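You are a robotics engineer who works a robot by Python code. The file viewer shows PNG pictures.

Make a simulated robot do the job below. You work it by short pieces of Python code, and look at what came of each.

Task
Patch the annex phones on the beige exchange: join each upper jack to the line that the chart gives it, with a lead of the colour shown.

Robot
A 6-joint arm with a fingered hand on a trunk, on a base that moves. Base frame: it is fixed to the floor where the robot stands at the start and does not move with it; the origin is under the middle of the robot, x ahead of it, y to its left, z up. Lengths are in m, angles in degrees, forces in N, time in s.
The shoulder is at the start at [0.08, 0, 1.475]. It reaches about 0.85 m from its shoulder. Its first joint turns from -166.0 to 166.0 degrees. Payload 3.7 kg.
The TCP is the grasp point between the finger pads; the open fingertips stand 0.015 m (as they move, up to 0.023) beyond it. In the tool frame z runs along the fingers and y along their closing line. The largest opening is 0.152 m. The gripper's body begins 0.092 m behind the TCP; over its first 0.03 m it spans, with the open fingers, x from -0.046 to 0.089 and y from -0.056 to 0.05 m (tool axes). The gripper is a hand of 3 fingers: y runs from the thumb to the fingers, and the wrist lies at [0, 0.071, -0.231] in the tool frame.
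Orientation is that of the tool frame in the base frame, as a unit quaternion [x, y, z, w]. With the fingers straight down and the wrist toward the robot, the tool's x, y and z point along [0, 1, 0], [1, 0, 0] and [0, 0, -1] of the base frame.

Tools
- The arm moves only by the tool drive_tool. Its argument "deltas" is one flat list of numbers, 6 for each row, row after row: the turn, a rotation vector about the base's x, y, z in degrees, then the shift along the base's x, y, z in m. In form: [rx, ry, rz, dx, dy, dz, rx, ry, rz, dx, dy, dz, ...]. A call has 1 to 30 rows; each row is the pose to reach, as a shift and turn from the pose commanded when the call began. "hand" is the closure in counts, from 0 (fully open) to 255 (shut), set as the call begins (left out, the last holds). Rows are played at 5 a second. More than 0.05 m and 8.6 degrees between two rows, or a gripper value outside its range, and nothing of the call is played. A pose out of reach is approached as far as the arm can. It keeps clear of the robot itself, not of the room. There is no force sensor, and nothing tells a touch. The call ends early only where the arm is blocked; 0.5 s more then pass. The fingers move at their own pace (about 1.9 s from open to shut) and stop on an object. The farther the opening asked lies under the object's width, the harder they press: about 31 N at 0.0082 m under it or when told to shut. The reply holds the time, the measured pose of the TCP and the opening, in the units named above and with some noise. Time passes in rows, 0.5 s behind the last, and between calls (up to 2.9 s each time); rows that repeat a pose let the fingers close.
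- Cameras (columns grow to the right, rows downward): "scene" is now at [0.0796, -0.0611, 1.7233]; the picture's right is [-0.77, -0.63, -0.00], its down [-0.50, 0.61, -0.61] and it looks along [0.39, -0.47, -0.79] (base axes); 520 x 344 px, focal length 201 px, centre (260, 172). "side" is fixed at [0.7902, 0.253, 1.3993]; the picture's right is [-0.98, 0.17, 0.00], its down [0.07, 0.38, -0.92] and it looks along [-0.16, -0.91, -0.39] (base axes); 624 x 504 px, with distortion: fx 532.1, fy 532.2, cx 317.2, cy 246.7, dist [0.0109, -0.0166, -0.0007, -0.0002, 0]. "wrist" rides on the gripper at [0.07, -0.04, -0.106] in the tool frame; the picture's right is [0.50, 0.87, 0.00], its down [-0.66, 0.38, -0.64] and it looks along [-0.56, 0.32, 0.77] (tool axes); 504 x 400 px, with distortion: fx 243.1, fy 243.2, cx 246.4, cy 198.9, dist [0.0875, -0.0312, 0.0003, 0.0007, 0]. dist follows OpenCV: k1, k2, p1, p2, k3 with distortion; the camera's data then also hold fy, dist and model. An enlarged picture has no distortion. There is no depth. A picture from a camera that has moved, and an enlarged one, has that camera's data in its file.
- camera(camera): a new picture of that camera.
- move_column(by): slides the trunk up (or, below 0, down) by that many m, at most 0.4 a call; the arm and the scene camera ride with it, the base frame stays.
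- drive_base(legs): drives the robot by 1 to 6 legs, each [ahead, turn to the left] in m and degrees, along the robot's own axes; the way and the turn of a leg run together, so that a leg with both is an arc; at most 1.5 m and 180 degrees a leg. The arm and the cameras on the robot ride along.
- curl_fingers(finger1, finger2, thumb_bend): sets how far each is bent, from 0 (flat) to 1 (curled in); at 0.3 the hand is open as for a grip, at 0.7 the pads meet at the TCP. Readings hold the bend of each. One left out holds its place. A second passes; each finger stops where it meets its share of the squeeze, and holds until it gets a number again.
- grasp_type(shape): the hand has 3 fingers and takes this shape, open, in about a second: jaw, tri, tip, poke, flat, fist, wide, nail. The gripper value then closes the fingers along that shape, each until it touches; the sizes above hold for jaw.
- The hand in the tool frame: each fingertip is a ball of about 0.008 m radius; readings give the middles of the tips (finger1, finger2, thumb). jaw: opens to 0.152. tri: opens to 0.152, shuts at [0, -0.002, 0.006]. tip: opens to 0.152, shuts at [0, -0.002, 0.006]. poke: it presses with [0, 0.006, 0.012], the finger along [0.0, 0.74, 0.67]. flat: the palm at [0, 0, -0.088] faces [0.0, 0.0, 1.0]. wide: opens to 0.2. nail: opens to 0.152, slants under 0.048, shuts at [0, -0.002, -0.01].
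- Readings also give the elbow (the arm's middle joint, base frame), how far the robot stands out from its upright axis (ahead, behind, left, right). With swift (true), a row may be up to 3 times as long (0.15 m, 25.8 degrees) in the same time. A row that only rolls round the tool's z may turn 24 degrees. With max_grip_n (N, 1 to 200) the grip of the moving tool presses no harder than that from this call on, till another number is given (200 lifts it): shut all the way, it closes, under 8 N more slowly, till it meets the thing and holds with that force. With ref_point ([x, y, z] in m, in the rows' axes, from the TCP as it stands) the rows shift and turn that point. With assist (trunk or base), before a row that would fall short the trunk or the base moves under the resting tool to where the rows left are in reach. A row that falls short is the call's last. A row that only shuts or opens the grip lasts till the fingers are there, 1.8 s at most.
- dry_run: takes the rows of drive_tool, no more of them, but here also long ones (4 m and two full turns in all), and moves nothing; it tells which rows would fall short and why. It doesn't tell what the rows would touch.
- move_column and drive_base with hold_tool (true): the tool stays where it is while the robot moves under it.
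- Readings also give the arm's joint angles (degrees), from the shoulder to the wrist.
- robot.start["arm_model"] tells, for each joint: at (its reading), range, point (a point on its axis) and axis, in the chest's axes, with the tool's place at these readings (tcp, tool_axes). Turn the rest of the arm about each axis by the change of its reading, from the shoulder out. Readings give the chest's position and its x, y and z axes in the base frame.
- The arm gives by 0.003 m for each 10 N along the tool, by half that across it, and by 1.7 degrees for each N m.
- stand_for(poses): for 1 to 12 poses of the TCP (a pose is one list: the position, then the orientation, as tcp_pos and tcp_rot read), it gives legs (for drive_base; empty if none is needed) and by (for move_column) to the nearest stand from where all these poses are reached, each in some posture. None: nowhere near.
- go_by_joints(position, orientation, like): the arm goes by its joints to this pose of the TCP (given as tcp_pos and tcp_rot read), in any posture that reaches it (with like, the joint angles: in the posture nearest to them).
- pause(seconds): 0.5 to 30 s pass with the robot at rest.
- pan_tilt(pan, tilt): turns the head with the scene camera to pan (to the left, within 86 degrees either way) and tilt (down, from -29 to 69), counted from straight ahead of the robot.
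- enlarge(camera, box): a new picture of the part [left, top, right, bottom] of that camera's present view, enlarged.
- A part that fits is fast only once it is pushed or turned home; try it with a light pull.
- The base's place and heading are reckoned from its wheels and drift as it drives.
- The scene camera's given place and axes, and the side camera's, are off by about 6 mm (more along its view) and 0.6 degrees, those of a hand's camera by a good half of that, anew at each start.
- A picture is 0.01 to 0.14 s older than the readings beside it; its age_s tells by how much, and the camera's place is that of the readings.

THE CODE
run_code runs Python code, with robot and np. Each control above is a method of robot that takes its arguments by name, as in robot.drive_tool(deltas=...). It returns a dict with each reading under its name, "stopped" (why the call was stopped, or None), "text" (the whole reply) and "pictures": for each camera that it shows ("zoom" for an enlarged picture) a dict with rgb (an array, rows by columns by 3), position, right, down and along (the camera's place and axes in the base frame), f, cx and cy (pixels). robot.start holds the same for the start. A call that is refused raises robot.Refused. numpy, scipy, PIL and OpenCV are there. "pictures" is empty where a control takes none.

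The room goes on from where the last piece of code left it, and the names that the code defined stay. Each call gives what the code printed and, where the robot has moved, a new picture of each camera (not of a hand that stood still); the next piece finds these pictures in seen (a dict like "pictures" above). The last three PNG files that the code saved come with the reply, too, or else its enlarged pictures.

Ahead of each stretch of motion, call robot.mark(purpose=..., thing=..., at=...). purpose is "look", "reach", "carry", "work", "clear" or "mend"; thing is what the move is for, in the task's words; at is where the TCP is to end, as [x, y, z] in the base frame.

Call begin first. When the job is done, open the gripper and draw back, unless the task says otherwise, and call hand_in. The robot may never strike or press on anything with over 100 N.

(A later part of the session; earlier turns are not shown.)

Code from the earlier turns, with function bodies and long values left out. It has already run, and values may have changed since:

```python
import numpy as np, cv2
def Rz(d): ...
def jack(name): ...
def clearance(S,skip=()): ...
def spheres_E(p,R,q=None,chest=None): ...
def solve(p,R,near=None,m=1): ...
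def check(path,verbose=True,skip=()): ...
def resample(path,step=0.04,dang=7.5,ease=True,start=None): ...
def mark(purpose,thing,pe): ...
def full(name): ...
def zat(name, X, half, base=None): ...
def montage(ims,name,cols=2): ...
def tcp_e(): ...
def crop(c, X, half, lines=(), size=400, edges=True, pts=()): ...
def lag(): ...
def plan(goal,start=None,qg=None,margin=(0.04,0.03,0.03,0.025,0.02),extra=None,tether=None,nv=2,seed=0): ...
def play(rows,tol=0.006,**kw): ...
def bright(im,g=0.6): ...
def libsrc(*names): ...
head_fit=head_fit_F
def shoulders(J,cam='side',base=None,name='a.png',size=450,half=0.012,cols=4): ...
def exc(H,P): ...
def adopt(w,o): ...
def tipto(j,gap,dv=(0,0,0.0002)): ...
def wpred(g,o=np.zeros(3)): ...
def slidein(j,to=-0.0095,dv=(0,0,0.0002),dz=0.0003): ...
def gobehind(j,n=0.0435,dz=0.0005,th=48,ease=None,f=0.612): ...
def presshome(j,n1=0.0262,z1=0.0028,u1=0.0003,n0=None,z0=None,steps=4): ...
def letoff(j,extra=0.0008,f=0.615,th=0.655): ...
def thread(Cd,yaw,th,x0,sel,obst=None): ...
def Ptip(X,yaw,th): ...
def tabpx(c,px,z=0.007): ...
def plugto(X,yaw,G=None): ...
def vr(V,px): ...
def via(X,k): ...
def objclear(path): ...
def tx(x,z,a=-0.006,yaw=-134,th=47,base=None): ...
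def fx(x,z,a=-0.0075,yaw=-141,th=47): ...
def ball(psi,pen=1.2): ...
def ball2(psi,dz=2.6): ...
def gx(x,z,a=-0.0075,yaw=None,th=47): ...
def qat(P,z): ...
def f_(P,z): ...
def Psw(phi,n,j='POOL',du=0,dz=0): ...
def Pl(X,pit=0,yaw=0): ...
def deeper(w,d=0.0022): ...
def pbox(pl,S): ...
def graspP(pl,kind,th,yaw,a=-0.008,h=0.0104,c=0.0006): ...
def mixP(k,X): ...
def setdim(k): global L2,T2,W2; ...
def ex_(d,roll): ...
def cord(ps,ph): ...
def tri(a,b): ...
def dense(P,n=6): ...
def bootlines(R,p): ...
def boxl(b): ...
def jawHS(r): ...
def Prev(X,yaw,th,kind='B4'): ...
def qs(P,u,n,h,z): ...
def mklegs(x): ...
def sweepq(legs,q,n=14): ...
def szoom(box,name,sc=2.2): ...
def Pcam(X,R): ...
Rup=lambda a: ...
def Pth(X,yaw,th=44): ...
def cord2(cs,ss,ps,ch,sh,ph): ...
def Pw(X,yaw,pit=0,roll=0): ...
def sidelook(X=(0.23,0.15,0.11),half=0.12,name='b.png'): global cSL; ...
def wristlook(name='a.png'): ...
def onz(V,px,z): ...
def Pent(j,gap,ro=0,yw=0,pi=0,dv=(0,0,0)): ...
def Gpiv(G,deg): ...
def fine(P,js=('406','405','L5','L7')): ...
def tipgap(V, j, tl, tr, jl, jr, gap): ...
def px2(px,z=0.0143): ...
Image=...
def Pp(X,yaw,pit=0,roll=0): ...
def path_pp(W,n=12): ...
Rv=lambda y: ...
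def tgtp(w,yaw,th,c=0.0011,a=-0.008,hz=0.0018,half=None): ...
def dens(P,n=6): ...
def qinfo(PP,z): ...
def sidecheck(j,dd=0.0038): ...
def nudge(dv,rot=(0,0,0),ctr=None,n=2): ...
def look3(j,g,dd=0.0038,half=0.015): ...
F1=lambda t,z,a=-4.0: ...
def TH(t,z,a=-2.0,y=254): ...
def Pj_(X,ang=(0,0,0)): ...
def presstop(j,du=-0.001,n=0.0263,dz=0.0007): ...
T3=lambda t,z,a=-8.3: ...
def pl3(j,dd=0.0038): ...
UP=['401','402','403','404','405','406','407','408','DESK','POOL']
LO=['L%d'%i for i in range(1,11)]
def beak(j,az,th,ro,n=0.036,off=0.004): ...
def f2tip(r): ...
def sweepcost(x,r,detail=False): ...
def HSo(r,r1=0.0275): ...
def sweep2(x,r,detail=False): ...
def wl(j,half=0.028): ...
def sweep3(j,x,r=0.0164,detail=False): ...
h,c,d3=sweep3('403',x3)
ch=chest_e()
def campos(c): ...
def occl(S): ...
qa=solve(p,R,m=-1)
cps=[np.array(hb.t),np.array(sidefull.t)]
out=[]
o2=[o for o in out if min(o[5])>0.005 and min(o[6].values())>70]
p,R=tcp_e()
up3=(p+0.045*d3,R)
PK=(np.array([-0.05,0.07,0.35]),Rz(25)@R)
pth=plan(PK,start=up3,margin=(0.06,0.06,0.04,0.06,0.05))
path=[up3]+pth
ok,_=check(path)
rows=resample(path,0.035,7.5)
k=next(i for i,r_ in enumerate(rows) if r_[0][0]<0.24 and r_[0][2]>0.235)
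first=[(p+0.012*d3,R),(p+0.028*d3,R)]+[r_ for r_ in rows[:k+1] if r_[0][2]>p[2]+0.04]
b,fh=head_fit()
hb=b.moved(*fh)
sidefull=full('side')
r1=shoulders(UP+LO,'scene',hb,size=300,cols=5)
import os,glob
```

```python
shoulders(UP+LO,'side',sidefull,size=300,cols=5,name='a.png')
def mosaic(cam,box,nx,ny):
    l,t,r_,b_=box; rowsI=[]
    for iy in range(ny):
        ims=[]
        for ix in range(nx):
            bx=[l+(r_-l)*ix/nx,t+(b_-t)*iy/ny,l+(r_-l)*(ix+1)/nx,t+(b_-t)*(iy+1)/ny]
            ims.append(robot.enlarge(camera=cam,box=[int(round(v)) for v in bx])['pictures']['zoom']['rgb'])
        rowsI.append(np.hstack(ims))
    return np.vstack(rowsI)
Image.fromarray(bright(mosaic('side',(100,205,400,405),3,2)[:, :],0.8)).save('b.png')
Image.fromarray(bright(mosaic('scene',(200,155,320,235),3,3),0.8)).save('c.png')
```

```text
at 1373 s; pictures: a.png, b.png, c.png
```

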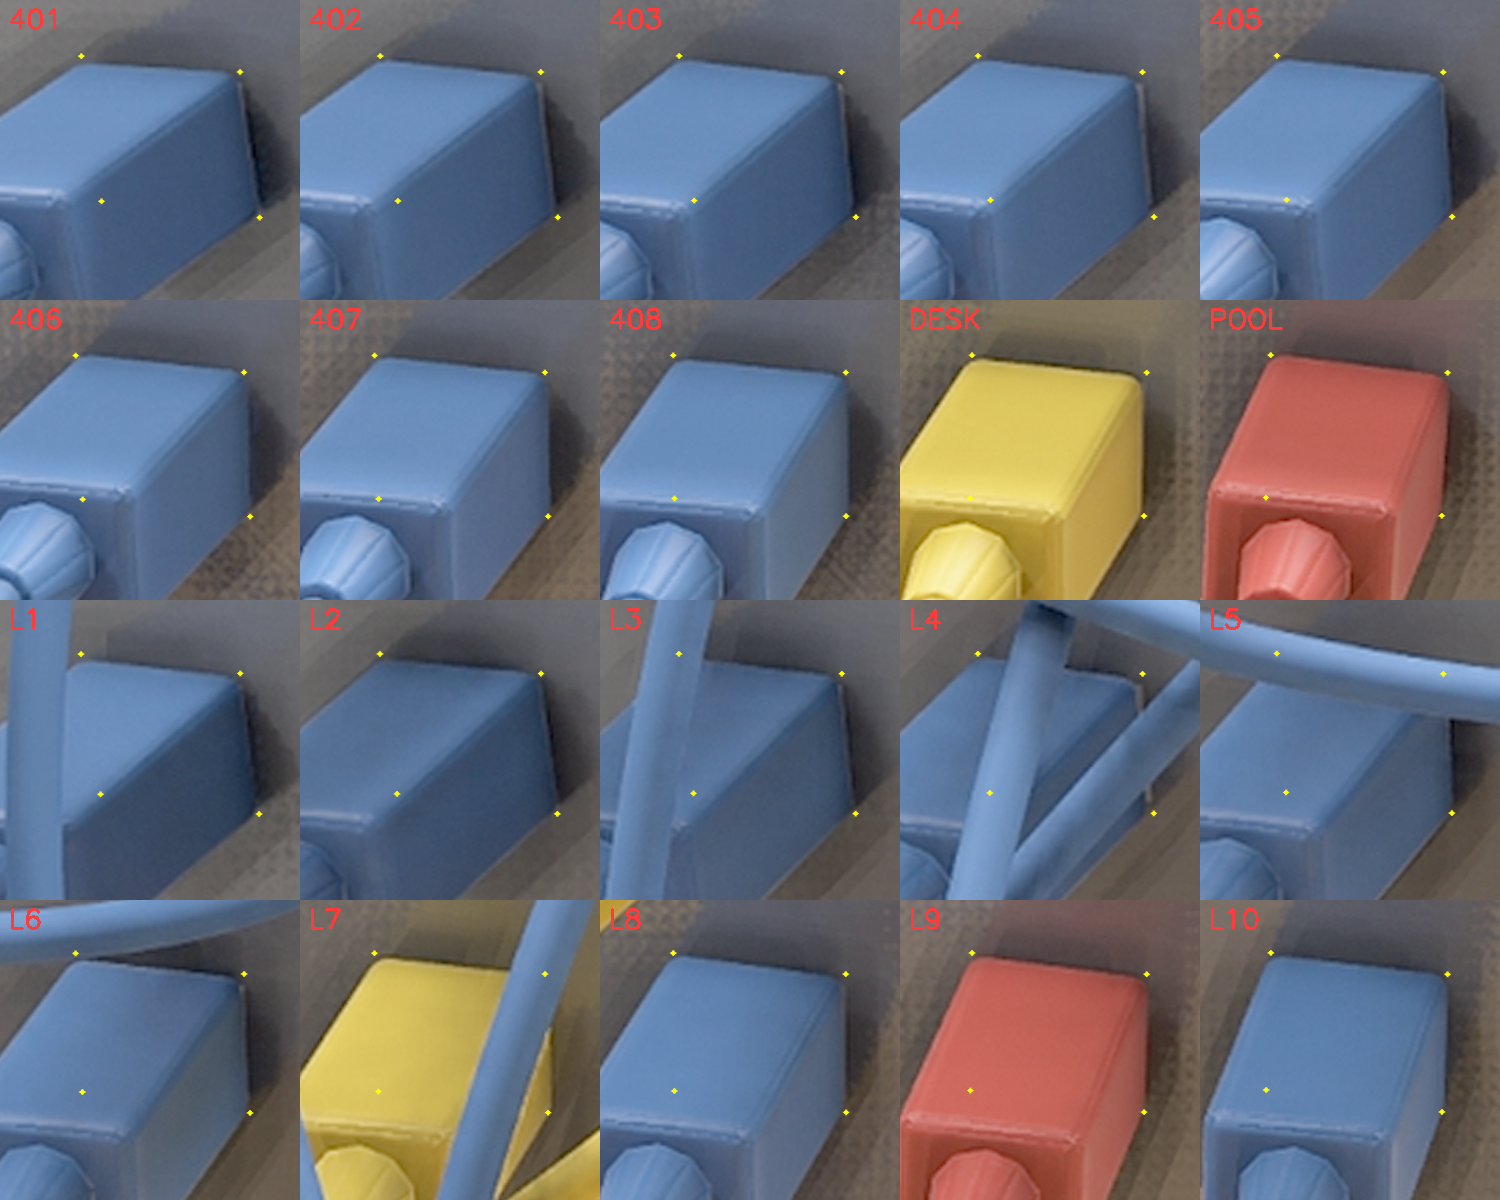

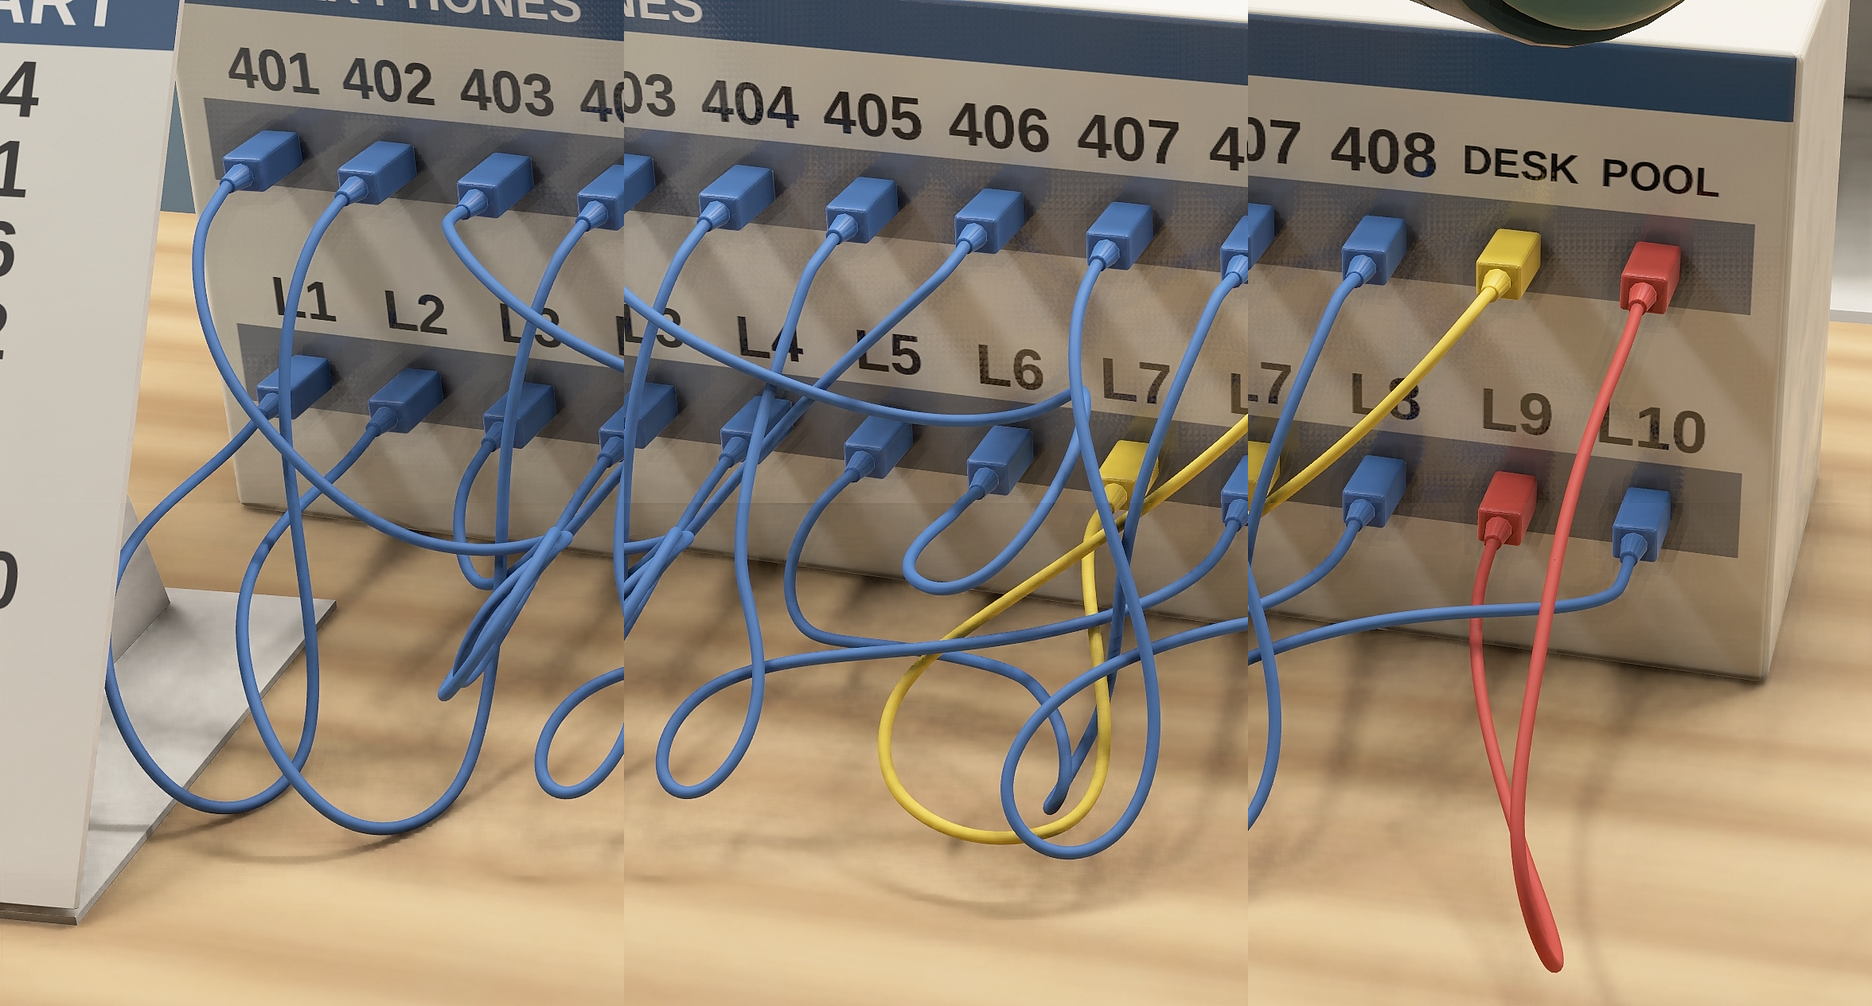

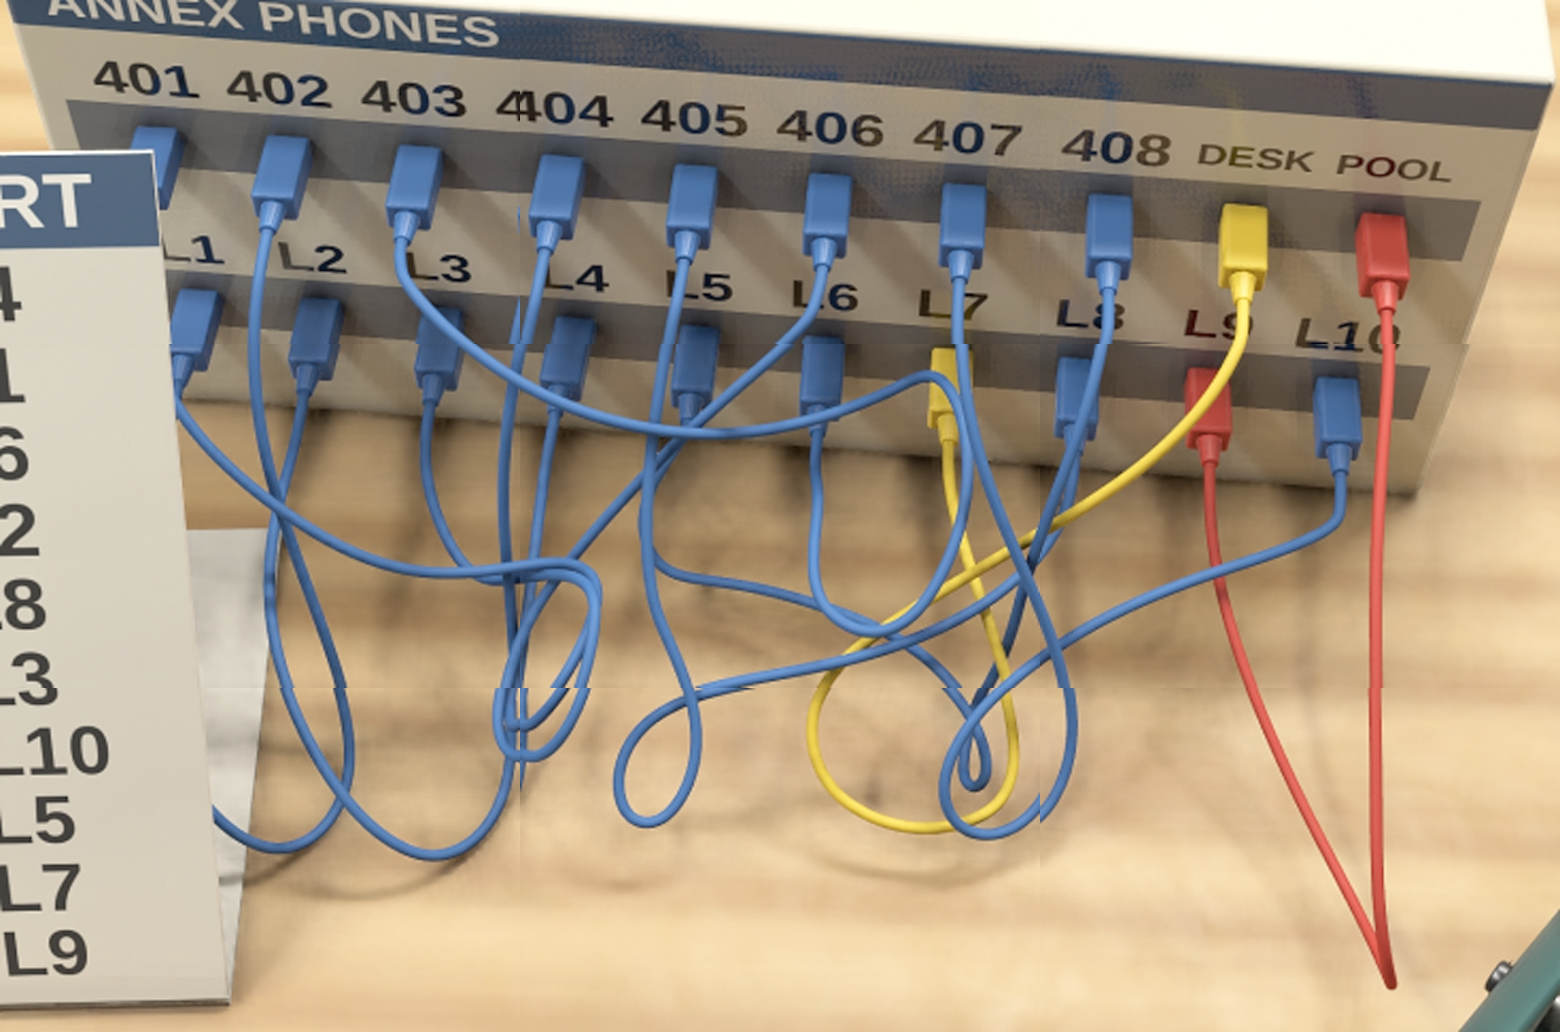

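```python
ims=[]
for cam,base in (('scene',hb),('side',sidefull)):
    for j in ('L4','L2','L6','404'):
        X=jack(j)+[0,0.014,0]; c=zat(cam,X,0.03,base)
        if cam=='scene': c=c.moved(base.R,base.t)
        C=[jack(j)+[a*0.00715,nn,b_*0.00625] for nn in (0,0.026) for a,b_ in[(1,1),(1,-1),(-1,-1),(-1,1)]]
        im=bright(crop(c,X,0.02,size=480,edges=False,pts=C),0.55).copy(); cv2.putText(im,j,(8,28),0,0.9,(255,60,60),2); ims.append(im)
montage(ims,'a.png',cols=4)
s0=robot.start['pictures']['side']['rgb']; s1=sidefull.rgb
Image.fromarray(np.hstack([s0,s1,((s0.astype(int)+s1)//2).astype(np.uint8)])).save('b.png')
```

```text
at 1373 s; pictures: a.png, b.png
```

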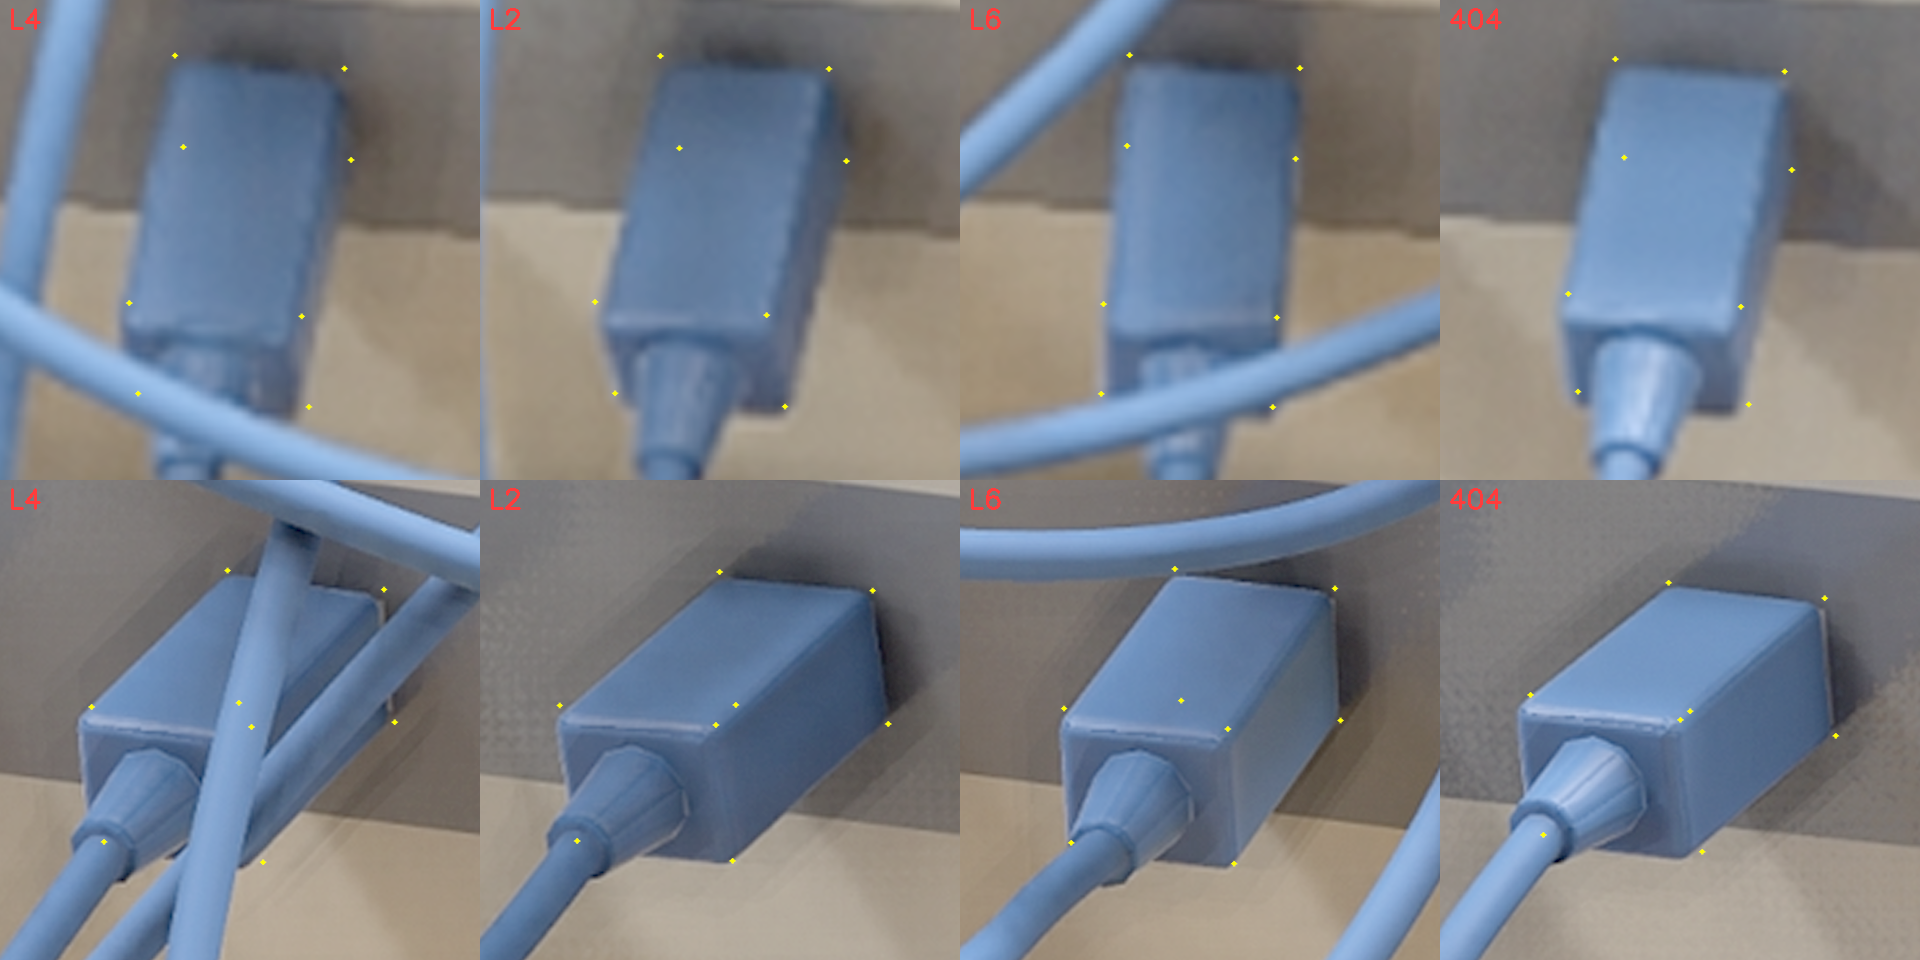

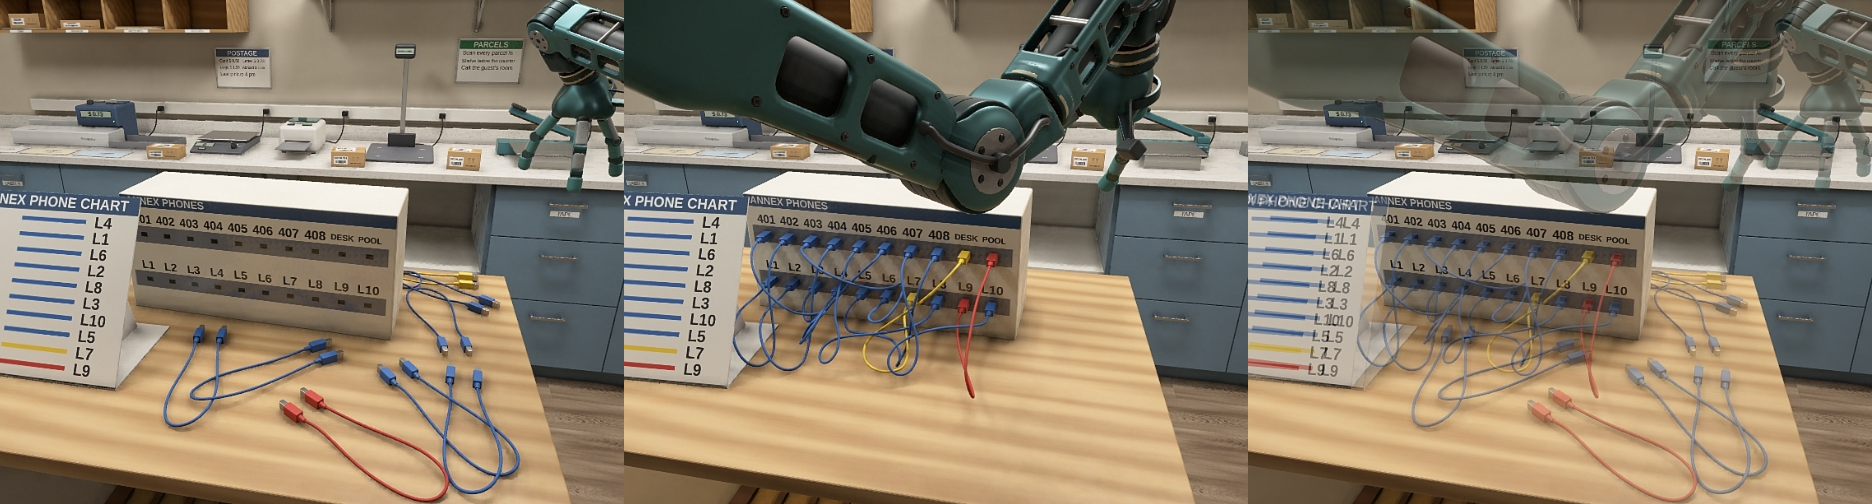

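Request:
hand_in()

```text
Handed in.
```

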